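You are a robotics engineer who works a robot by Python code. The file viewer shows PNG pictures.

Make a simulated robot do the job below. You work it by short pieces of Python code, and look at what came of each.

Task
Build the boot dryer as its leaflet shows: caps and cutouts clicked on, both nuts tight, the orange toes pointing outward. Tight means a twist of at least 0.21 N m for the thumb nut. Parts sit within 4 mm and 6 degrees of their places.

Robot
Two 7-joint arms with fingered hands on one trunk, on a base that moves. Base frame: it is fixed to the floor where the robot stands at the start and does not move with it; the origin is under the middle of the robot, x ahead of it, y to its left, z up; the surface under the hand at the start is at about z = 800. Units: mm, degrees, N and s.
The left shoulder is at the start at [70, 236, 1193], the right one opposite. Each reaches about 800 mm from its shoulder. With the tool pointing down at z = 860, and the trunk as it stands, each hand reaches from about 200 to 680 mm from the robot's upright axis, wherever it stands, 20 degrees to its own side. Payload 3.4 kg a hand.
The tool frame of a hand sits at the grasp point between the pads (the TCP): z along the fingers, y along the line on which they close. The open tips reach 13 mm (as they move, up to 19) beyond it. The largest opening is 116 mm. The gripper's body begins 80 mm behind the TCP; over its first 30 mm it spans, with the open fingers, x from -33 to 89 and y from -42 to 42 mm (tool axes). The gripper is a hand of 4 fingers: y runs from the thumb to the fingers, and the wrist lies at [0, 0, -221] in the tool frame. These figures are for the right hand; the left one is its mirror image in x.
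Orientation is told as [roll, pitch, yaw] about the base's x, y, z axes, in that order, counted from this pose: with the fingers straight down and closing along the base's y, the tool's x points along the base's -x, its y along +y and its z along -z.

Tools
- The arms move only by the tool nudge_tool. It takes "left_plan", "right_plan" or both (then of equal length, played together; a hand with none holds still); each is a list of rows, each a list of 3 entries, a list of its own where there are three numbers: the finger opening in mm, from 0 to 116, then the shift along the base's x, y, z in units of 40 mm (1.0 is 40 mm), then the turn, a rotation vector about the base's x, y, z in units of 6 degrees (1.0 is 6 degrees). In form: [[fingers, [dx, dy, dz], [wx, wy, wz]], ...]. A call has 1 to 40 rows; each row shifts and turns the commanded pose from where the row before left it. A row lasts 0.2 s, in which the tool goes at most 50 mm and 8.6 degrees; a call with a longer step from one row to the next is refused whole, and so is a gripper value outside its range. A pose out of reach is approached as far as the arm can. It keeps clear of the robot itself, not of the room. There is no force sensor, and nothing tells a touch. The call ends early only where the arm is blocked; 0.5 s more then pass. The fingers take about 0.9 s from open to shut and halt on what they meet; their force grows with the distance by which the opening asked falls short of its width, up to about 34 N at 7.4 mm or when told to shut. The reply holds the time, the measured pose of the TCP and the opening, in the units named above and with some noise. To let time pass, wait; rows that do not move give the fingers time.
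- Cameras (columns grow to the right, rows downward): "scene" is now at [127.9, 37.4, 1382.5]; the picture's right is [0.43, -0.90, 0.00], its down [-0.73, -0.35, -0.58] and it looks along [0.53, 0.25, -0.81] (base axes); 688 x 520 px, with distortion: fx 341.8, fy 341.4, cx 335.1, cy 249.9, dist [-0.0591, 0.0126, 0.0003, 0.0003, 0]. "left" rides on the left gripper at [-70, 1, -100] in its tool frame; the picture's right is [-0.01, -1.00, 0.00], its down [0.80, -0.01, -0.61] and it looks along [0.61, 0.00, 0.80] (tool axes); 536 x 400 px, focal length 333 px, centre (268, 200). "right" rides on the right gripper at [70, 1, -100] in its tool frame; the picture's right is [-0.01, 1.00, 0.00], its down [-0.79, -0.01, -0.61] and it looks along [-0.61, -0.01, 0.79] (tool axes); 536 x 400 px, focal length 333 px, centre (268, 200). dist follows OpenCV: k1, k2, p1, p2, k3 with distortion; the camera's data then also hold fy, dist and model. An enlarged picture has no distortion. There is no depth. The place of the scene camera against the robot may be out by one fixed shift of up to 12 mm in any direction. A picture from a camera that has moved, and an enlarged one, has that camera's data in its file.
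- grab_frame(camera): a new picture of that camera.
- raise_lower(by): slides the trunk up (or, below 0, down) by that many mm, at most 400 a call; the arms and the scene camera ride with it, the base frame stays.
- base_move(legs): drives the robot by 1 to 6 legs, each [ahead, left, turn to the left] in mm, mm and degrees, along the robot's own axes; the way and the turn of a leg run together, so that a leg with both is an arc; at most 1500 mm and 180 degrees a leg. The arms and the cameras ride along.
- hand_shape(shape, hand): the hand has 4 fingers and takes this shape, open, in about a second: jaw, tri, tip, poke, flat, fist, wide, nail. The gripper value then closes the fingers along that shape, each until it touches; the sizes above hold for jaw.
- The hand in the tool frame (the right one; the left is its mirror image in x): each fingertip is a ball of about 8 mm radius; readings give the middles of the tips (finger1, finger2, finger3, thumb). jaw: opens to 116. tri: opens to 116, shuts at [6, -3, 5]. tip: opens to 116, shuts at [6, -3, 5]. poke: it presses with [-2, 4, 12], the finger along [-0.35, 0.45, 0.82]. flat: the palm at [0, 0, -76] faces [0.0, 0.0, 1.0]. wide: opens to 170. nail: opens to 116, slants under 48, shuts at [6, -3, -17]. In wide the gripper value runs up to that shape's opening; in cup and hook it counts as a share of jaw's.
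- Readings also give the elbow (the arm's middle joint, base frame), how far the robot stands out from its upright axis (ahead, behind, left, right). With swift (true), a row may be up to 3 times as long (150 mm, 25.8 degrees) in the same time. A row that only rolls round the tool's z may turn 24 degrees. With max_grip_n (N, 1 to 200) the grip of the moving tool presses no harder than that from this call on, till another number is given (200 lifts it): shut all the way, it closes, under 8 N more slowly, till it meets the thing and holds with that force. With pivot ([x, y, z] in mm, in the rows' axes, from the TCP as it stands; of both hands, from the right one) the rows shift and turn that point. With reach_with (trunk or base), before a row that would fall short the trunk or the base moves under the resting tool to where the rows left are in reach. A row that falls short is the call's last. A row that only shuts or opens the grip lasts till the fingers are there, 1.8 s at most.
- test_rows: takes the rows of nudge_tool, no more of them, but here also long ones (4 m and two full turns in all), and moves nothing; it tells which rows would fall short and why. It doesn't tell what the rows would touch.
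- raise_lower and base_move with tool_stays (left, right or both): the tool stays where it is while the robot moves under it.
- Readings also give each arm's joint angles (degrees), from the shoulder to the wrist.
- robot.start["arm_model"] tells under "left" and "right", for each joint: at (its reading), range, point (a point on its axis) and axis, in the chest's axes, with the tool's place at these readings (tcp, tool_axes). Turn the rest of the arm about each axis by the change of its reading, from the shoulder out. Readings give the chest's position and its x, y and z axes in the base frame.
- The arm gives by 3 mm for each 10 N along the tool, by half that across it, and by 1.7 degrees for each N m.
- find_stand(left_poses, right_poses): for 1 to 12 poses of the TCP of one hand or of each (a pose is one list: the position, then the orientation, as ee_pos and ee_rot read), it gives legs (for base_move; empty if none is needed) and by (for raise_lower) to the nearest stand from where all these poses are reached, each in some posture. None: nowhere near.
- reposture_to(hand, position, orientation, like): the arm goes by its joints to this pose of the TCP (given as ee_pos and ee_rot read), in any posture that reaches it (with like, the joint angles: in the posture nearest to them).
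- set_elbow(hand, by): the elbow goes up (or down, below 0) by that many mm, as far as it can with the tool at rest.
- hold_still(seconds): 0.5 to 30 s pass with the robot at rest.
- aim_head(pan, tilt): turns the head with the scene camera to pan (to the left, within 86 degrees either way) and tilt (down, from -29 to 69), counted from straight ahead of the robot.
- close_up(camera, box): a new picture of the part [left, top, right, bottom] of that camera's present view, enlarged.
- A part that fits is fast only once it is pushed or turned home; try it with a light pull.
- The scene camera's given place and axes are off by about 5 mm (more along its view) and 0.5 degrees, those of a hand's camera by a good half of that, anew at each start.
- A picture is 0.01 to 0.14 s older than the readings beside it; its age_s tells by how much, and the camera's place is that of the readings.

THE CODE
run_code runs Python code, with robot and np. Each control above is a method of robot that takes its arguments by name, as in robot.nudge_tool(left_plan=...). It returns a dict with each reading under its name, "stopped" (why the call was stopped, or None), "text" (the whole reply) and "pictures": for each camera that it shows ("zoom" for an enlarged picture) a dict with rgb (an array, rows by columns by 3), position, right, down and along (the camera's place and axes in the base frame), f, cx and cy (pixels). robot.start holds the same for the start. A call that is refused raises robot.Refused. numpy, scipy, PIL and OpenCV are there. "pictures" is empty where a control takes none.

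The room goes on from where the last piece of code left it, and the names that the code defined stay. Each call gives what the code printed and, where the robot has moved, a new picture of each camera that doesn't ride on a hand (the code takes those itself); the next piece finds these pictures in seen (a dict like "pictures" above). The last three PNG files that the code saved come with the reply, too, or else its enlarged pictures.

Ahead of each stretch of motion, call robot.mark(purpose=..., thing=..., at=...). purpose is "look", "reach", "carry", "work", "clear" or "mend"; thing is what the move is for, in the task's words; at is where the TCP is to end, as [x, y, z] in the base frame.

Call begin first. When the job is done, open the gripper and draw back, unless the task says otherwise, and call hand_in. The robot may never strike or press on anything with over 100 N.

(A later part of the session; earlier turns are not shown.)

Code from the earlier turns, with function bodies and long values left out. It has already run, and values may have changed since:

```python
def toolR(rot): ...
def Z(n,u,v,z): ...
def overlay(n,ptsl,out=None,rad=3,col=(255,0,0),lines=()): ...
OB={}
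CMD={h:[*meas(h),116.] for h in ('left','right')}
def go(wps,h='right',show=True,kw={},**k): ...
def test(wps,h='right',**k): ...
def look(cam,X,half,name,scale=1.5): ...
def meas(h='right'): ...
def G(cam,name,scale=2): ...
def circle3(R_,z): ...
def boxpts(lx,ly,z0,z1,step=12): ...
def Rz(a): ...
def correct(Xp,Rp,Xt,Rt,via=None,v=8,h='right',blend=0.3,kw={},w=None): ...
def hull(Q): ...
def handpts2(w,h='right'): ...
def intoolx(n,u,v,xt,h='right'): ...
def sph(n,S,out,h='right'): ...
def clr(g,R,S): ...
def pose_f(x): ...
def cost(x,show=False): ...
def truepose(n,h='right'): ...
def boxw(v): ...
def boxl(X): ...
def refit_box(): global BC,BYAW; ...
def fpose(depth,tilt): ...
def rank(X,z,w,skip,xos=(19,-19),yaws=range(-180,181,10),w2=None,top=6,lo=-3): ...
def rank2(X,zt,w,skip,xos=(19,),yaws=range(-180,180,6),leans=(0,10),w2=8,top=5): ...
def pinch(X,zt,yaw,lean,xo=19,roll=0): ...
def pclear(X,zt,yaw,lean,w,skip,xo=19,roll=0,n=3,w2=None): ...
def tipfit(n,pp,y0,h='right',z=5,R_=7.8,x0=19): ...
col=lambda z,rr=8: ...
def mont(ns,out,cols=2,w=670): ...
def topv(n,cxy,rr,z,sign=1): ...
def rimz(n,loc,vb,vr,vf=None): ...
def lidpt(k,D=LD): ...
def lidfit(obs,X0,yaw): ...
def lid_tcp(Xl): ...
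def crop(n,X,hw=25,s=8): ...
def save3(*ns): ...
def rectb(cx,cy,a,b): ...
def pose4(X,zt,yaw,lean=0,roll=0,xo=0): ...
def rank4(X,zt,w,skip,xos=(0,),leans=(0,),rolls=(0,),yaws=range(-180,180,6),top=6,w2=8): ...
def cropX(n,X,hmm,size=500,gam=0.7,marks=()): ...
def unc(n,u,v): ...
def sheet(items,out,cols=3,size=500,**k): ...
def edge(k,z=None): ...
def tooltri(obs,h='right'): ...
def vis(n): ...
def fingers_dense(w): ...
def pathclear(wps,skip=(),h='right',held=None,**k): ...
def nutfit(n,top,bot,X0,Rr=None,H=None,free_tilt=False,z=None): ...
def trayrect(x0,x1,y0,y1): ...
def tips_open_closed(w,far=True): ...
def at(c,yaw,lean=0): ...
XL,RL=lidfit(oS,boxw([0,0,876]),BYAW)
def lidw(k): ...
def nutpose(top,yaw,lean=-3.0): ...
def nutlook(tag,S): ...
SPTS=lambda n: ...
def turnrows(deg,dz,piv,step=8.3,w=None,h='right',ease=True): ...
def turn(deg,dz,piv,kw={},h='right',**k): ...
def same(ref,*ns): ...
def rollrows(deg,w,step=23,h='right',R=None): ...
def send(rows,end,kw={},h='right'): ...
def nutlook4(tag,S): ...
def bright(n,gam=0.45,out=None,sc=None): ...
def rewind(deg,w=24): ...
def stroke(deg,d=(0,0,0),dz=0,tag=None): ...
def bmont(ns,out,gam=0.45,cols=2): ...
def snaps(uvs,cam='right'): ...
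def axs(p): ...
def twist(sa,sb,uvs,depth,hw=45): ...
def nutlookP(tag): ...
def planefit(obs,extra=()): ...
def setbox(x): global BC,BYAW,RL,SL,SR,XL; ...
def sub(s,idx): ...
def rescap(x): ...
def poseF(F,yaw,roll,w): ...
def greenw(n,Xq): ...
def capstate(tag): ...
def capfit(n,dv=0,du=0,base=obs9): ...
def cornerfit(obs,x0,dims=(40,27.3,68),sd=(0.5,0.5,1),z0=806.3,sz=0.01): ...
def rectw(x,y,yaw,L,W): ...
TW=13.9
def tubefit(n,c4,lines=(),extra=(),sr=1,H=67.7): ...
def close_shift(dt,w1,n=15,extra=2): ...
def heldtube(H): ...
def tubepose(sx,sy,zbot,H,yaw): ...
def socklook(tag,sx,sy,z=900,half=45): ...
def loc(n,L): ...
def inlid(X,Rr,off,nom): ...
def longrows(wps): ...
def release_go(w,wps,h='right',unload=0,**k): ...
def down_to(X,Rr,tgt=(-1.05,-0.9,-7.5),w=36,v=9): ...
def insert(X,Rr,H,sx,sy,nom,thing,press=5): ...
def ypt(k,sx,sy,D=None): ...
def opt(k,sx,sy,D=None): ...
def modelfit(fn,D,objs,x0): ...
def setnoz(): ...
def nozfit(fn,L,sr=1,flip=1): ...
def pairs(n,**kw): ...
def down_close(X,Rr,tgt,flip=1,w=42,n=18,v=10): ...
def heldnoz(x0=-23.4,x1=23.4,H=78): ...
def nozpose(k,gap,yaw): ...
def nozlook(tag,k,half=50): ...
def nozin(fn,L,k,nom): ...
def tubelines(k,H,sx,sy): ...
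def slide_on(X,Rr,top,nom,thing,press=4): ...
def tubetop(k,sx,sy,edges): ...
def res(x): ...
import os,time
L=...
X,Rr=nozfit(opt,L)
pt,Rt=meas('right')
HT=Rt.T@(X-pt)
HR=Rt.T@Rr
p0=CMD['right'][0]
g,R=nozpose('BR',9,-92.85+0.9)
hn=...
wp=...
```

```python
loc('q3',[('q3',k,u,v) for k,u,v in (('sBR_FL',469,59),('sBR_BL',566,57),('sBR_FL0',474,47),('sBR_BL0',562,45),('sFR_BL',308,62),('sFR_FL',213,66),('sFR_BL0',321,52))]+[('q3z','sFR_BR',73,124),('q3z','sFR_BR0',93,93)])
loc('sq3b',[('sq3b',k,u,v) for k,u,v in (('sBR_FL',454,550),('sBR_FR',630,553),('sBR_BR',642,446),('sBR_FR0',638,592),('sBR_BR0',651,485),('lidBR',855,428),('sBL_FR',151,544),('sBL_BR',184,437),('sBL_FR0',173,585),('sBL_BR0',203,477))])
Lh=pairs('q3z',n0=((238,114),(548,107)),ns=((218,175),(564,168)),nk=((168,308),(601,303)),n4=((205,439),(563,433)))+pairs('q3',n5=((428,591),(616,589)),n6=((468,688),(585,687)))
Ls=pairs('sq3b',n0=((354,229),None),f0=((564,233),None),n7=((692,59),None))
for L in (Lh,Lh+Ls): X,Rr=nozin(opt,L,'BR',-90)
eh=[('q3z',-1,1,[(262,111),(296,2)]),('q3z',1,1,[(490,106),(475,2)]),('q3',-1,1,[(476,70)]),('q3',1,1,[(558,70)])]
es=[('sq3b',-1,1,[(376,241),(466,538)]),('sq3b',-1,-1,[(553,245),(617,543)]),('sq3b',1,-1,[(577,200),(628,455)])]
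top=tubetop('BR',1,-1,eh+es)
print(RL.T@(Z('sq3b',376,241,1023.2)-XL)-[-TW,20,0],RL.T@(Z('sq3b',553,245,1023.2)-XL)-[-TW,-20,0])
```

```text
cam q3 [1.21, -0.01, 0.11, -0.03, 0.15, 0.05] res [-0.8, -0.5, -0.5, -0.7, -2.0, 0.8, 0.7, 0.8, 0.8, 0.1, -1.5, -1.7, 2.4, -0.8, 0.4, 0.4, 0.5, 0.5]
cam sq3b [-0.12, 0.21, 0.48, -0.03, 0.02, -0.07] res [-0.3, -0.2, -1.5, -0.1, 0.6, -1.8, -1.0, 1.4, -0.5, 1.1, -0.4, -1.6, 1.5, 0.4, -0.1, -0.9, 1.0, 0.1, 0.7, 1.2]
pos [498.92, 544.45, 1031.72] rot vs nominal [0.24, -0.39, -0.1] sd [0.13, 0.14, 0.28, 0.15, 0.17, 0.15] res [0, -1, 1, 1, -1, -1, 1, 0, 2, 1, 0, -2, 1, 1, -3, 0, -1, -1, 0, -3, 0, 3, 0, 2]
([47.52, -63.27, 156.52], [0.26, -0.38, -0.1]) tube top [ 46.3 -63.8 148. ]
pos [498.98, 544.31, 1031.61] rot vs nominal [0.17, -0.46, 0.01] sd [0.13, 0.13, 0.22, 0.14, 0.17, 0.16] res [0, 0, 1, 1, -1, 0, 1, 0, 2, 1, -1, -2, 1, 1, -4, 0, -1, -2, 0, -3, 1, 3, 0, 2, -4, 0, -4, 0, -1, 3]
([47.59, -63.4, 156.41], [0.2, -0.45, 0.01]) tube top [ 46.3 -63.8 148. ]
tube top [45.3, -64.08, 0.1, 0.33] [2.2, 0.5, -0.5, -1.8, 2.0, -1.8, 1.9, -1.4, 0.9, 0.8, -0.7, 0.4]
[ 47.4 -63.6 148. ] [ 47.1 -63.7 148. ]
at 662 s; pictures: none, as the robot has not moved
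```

```python
ok=slide_on(X,Rr,[45.5,-63.9,148],-90,'orange nozzle')
nozlook('q4','BR');look('scene',boxw([35,-64,965]),125,'sq4b');bright('sq4b',0.6);bright('q4',0.6)
for n in ('q4','q4z','sq4b'): os.utime(n+'.png')
```

```text
t 663.3 right [ 496.9  545.  1048.6] [0.08, 0.18, -93.82] w 33.1 q [91, 33, -82, 100, 92, -98, 96] stopped None ["right joints allow a turn about the tool's z of: [70.0, -260.0]"]
  err [ 0.3  1.  -4. ] rows 5
give 0.7439321851538807
t 664.6 right [ 497.   544.1 1041. ] [0.36, 0.43, -93.78] w 33.3 q [90, 33, -82, 101, 91, -97, 96] stopped None ["right joints allow a turn about the tool's z of: [70.0, -260.0]"]
  err [0.7 0.2 0.4] rows 6
at 665 s; pictures: scene, q4.png, q4z.png, sq4b.png
```

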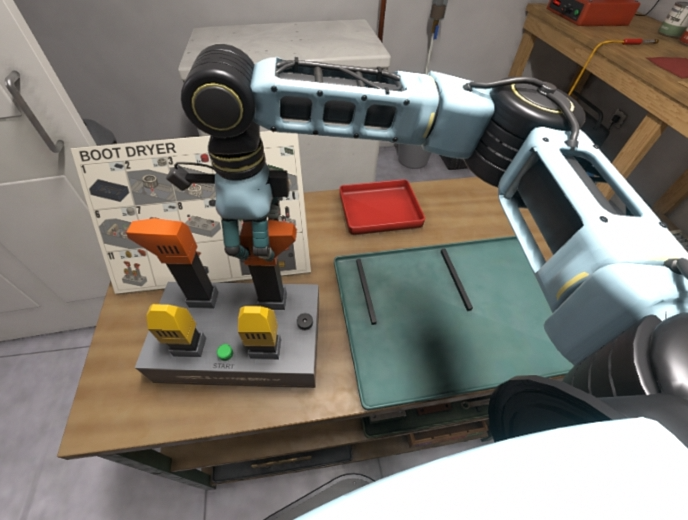

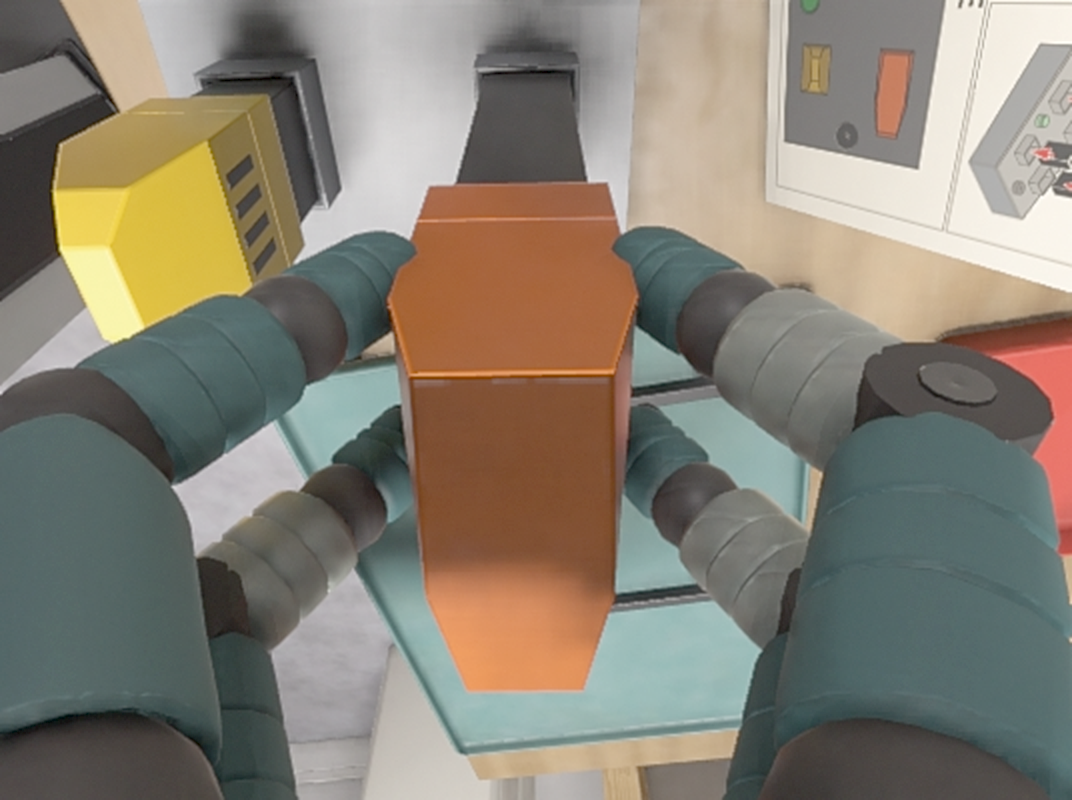

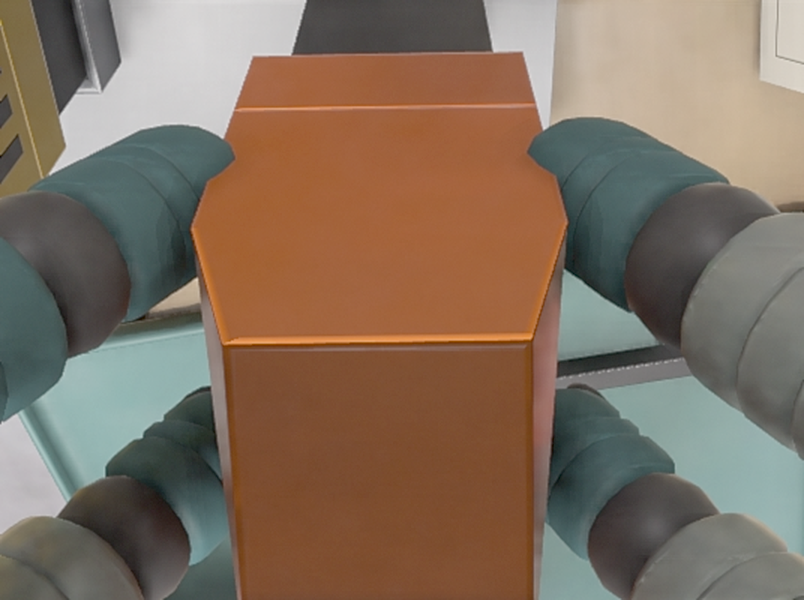

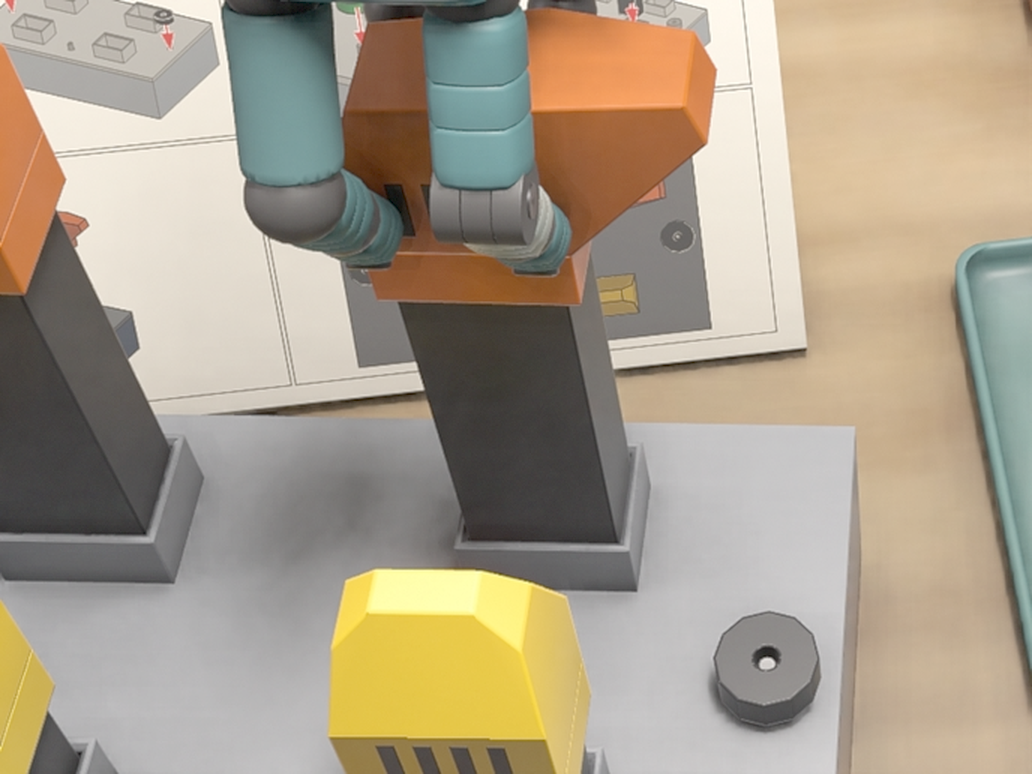

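```python
OB['nBR']=(rectb(46,-64-16,17.4,40),1006,1071)
p0=CMD['right'][0];w_=CMD['right'][2];CMD['right'][2]=43
wp=[(p0+[0.3,0,52],None,44,18),(p0+[2,-80,64],None,50,40),(np.array([520,230,1060]),toolR([0,0,-70]),116,45)]
print(pathclear(wp));test(wp);CMD['right'][2]=w_
robot.mark(purpose='clear',thing='orange nozzle',at=[520,230,1060])
release_go(43,wp,unload=3)
look('scene',[460,612,965],185,'sF1');bright('sF1',0.65)
look('scene',boxw([0,64,965]),125,'sF2');bright('sF2',0.65)
look('scene',boxw([0,-64,965]),125,'sF3');bright('sF3',0.65)
```

```text
[(3.0, 'nBR', 0), (11.6, 'tBR', 0), (49.9, 'nFRt', 0), (53.4, 'leaflet', 1)]
14 every row is in reach
right fingertips at the last pose, as now bent (base frame): [[534.0, 255.0, 1052.0], [547.0, 219.0, 1052.0], [505.0, 205.0, 1051.0], [493.0, 240.0, 1053.0]]
t 668.3 right [ 521.   229.5 1055.2] [0.23, 0.7, -71.08] w 115.9 q [84, 96, -73, 124, 97, -98, 35] stopped None ["right joints allow a turn about the tool's z of: [130.0, -200.0]"]
  err [ 1.  -0.5 -4.8] rows 16
at 668 s; pictures: scene, sF1.png, sF2.png, sF3.png
```

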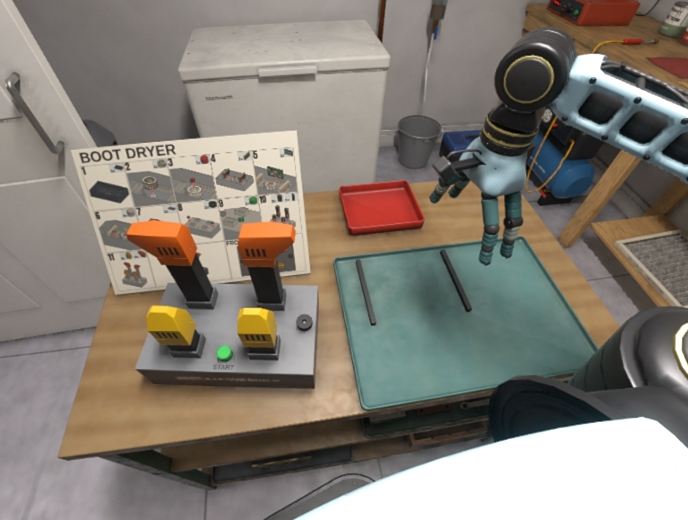

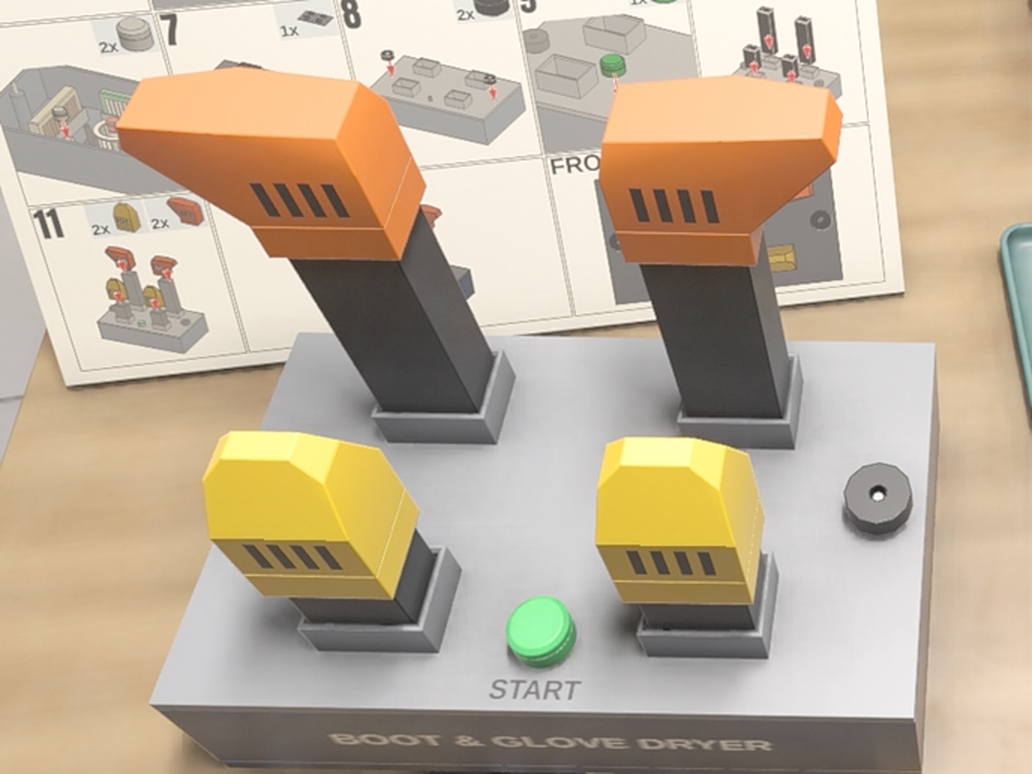

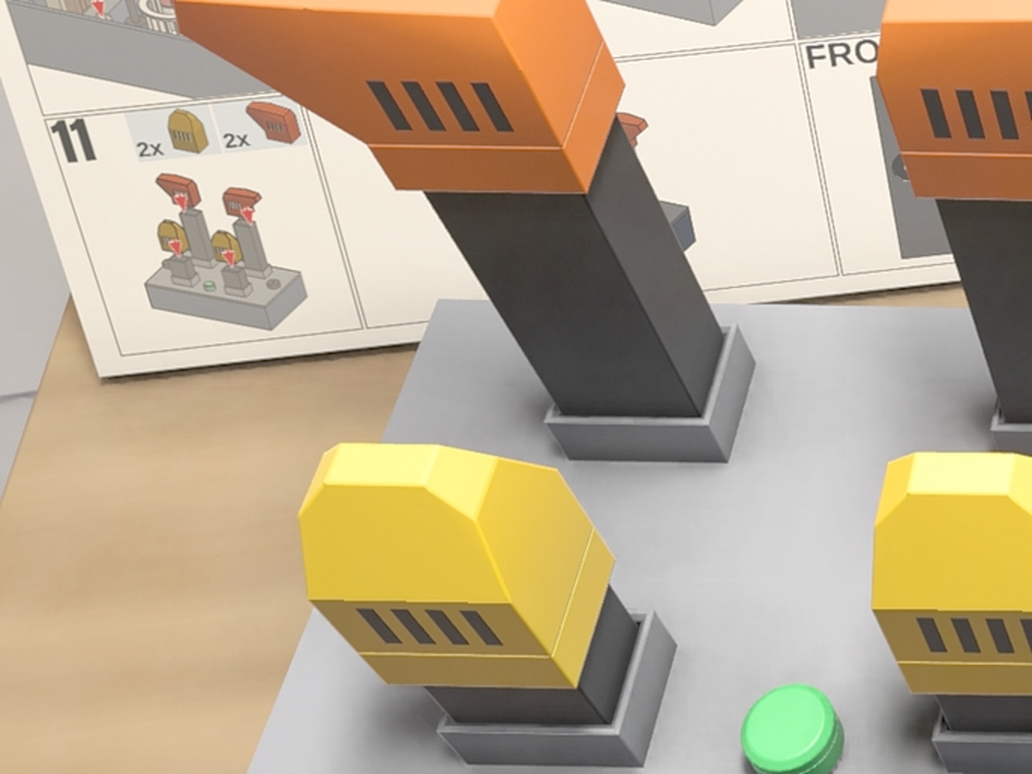

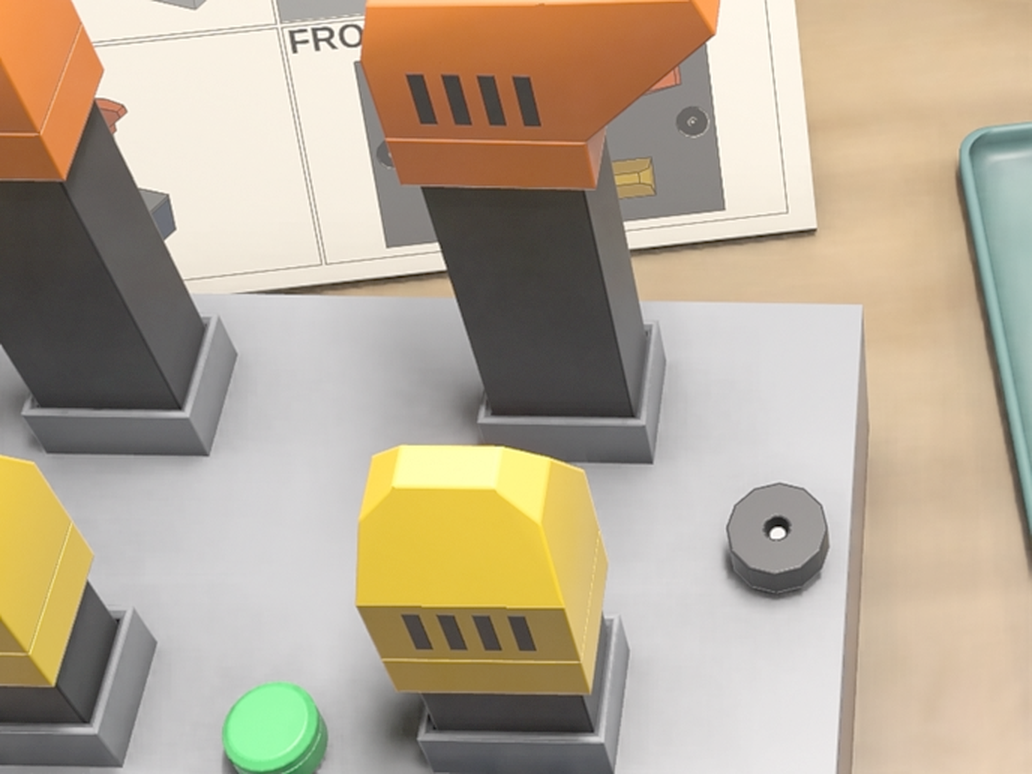

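```python
loc('sF1',[('sF1',k,u,v) for k,u,v in (('lidFL',150,706),('lidFR',915,719),('lidBR',935,344),('lidBL',299,334),('sFL_FL',297,625),('sFL_FR',421,627),('sFL_FR0',438,653),('sFR_FL',638,630),('sFR_FR',763,633),('sFR_FR0',768,657),('sBL_FL',372,416),('sBL_FR',483,418),('sBL_FR0',497,444),('sBR_FL',677,420),('sBR_FR',791,422),('sBR_FR0',794,448))])
lines=[]
for fn,ks_,(sx,sy),z,nom in ((ypt,'0s123',(-1,1),52,-90),(ypt,'0s123',(-1,-1),52,-90),(opt,'0s',(1,1),132,90),(opt,'0s',(1,-1),132,-90)):
    X0=XL+RL@[46*sx,64*sy,z];R0=RL@Rz(nom)
    for k in ks_: lines.append([X0+R0@fn(k,a,b) for a,b in ((1,1),(1,-1),(-1,-1),(-1,1),(1,1))])
    if fn is opt: lines.append([X0+R0@fn(k,0,b) for k,b in (('4',1),('5',1),('6',1),('6',-1),('5',-1),('4',-1),('4',1))])
lines.append(circle3(10,0)+XL+RL@[-58,0,15.7]);lines.append(circle3(14,0)+XL+RL@[0,-126,16])
overlay('sF1',[],lines=[(L,(0,0,255)) for L in lines],out='o1')
for nm,fn,nom,L in (('FL',ypt,-90,pairs('sF1',n0=((263,596),None),f0=((389,599),(420,513)),n1=((211,540),None),f1=((340,542),(381,449)),f2=((312,478),(323,442)),n3=((220,460),(230,432)),f3=((288,461),(297,432)))),
                    ('FR',ypt,-90,pairs('sF1',n0=((624,602),None),f0=((753,604),(765,517)),n1=((596,545),None),f1=((734,547),(749,455)),f2=((717,483),None),n3=((619,465),(623,437)),f3=((688,465),(692,438)))),
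                    ('BL',opt,90,pairs('sF1',n0=((426,186),(400,260)),f0=(None,(271,257)),n4=((359,81),(338,140)),n6=((140,80),(120,122)))),
                    ('BR',opt,-90,pairs('sF1',n0=((626,262),None),f0=((755,265),None),n4=((605,144),(621,85)),n6=((823,140),(828,89))))):
    print(nm);nozin(fn,L,nm,nom)
G('scene','sF0')
print('tray far left corner now',Z('sF0',672,516,813),'battens',Z('sF0',940,620,818))
```

```text
cam sF1 [-0.11, 1.06, 0.45, -0.03, 0.04, 0.01] res [-0.2, -2.9, -1.9, -3.1, -0.5, -3.2, 0.1, -3.0, 1.4, 2.3, 1.6, 2.4, 1.7, -1.1, -1.0, 2.9, -1.4, 2.0, 0.6, 0.4, -0.5, -0.1, 0.5, -0.3, 0.3, -0.2, -0.2, 0.7, -1.9, 0.5, 0.7, 0.5]
FL
pos [413.29, 680.18, 920.79] rot vs nominal [-1.01, 0.95, -0.97] sd [2.1, 2.13, 4.34, 0.58, 0.52, 0.7] res [1, 0, 1, 0, -1, 0, -1, -3, 4, -2, -4, 2, 8, 5, 13, 0, -1, -1, 0, 0, -3, -1, -1, 1]
([-44.75, 68.03, 45.59], [-1.05, 0.9, -0.97]) tube top [-45.3  64.   68. ]
FR
pos [403.9, 547.12, 927.22] rot vs nominal [-0.54, 0.59, 0.01] sd [1.58, 0.74, 3.29, 0.33, 0.44, 0.54] res [0, 1, 0, 0, 0, 0, 0, -1, 0, -1, -1, -1, 1, 5, 0, -1, 1, 0, -1, 0, 0, 0]
([-47.51, -65.32, 52.02], [-0.57, 0.56, 0.01]) tube top [-46.1 -64.4  68. ]
BL
pos [503.96, 671.68, 1005.98] rot vs nominal [0.41, 0.25, 0.71] sd [2.29, 1.55, 2.7, 0.51, 0.74, 0.67] res [0, -1, 0, -1, -1, 1, 1, 2, -1, -1, 5, -1, -2, 4]
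([46.24, 64.06, 130.78], [0.39, 0.27, 0.71]) tube top [ 46.3  64.4 148. ]
BR
pos [497.01, 543.12, 1007.34] rot vs nominal [0.9, -0.71, -0.15] sd [2.05, 0.93, 2.6, 0.55, 0.75, 0.72] res [0, -1, 1, 0, 0, 0, -1, 1, -1, -1, 1, 1]
([45.69, -64.69, 132.14], [0.93, -0.66, -0.15]) tube top [ 46.3 -63.8 148. ]
tray far left corner now [647.1 422.  813. ] battens [500.9 157.3 818. ]
at 668 s; pictures: o1.png, sF0.png
```

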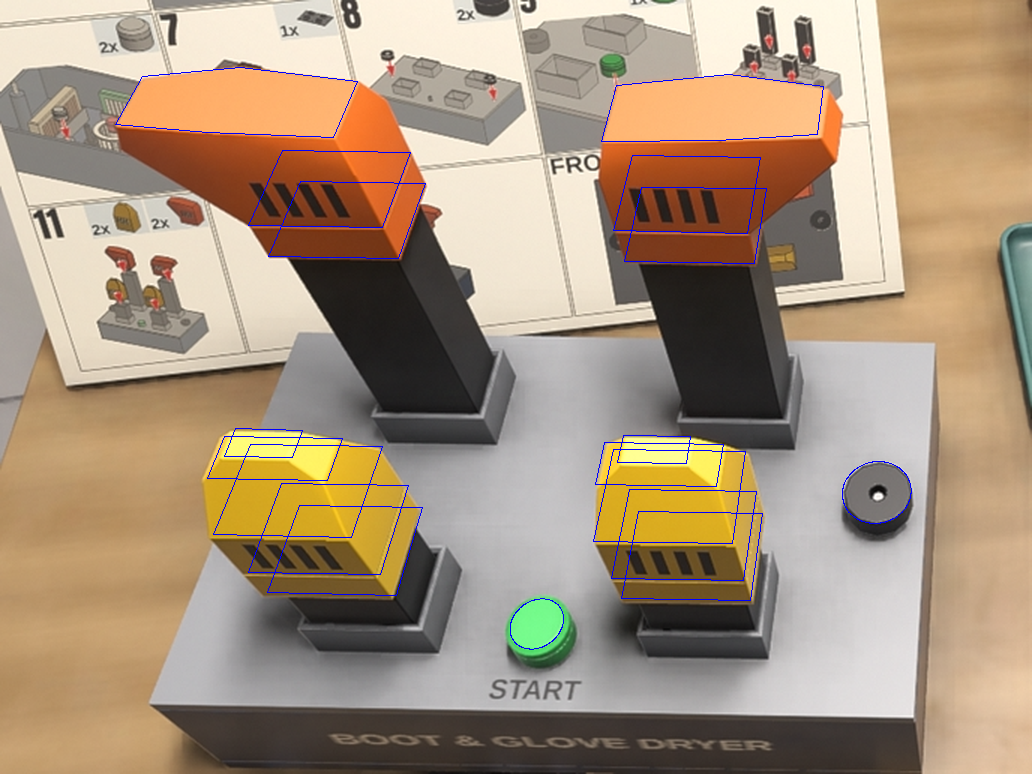

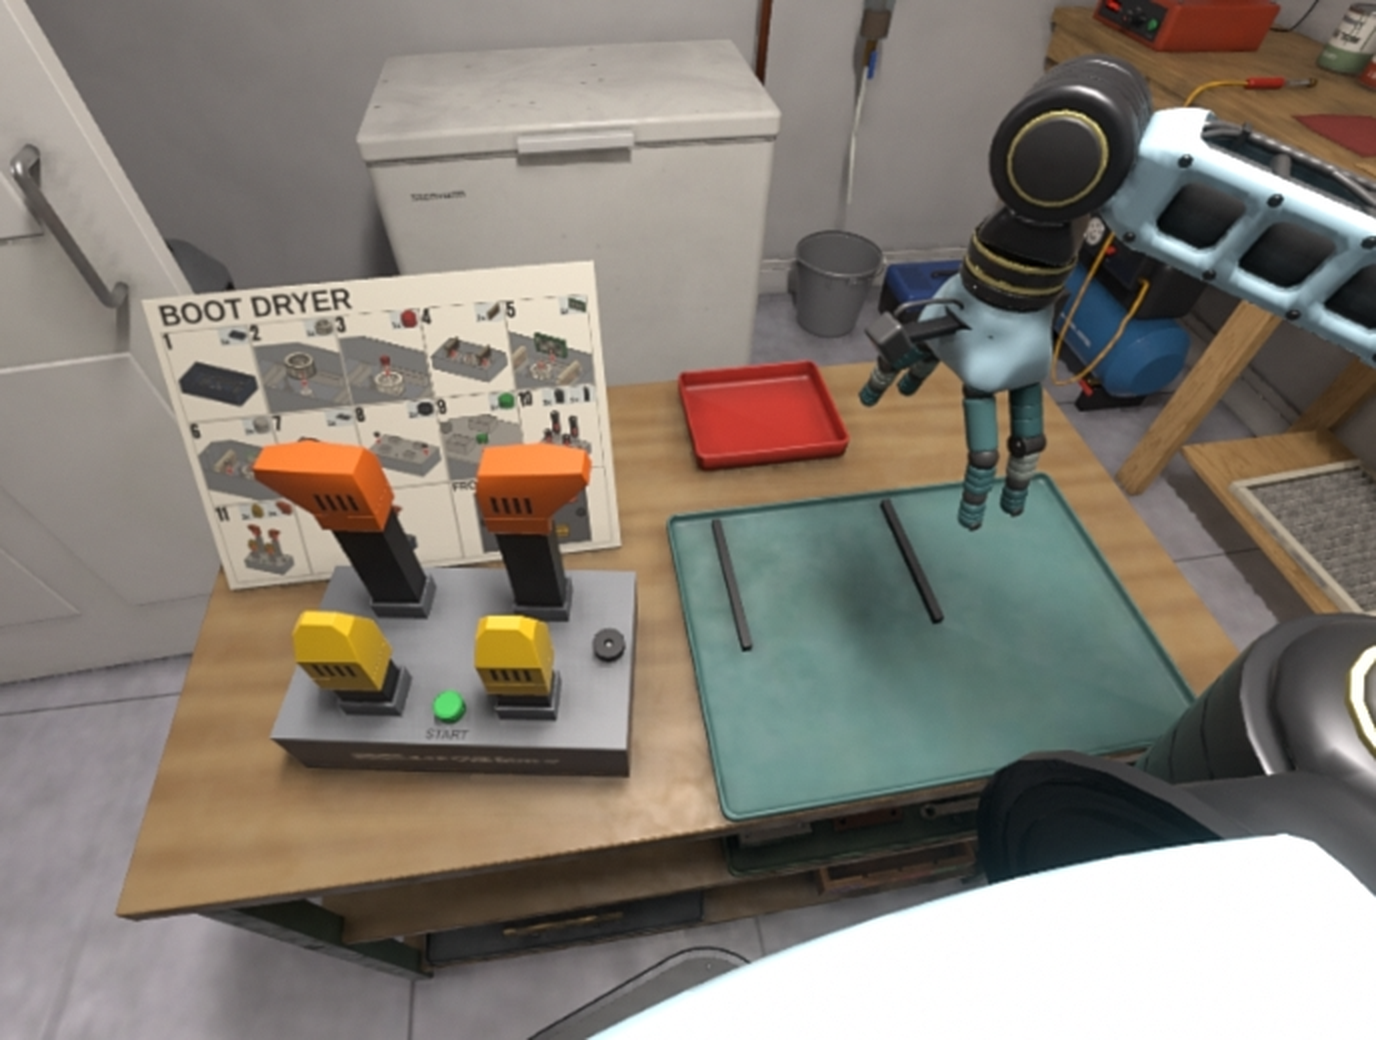

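```python
from PIL import Image
r = robot.grab_frame(camera="scene")
p = r["pictures"]["scene"]
Image.fromarray(p["rgb"]).resize((1376,1040), Image.LANCZOS).save("final_scene.png")
print(r["text"][:1500])
```

```text
taken
at 668 s; pictures: final_scene.png
```

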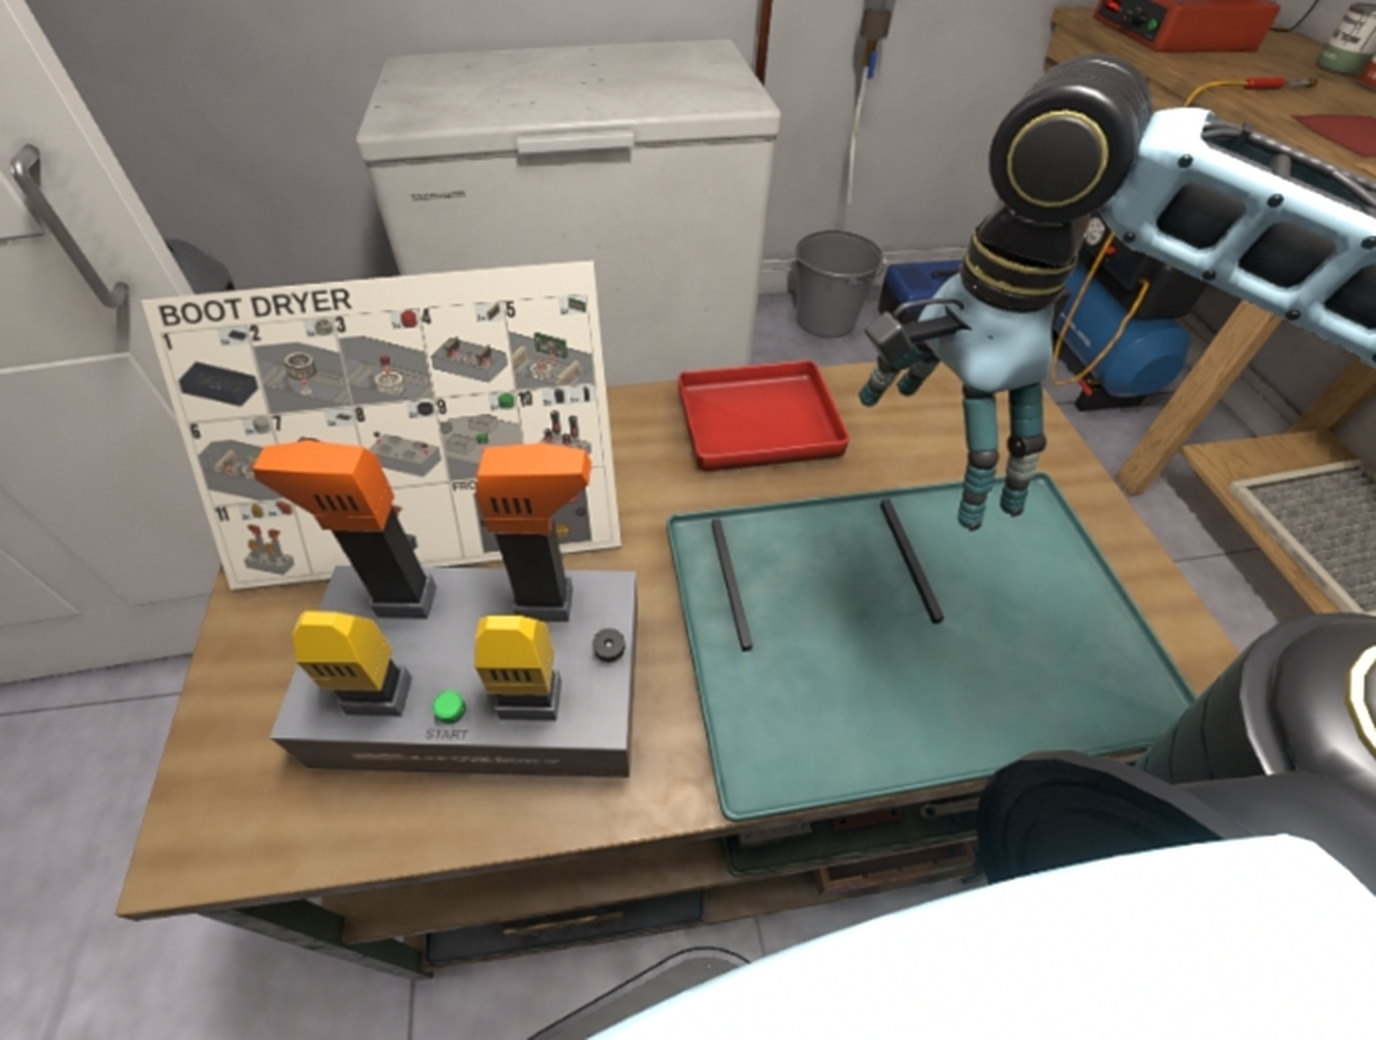

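Request:
hand_in()

```text
Handed in.
```

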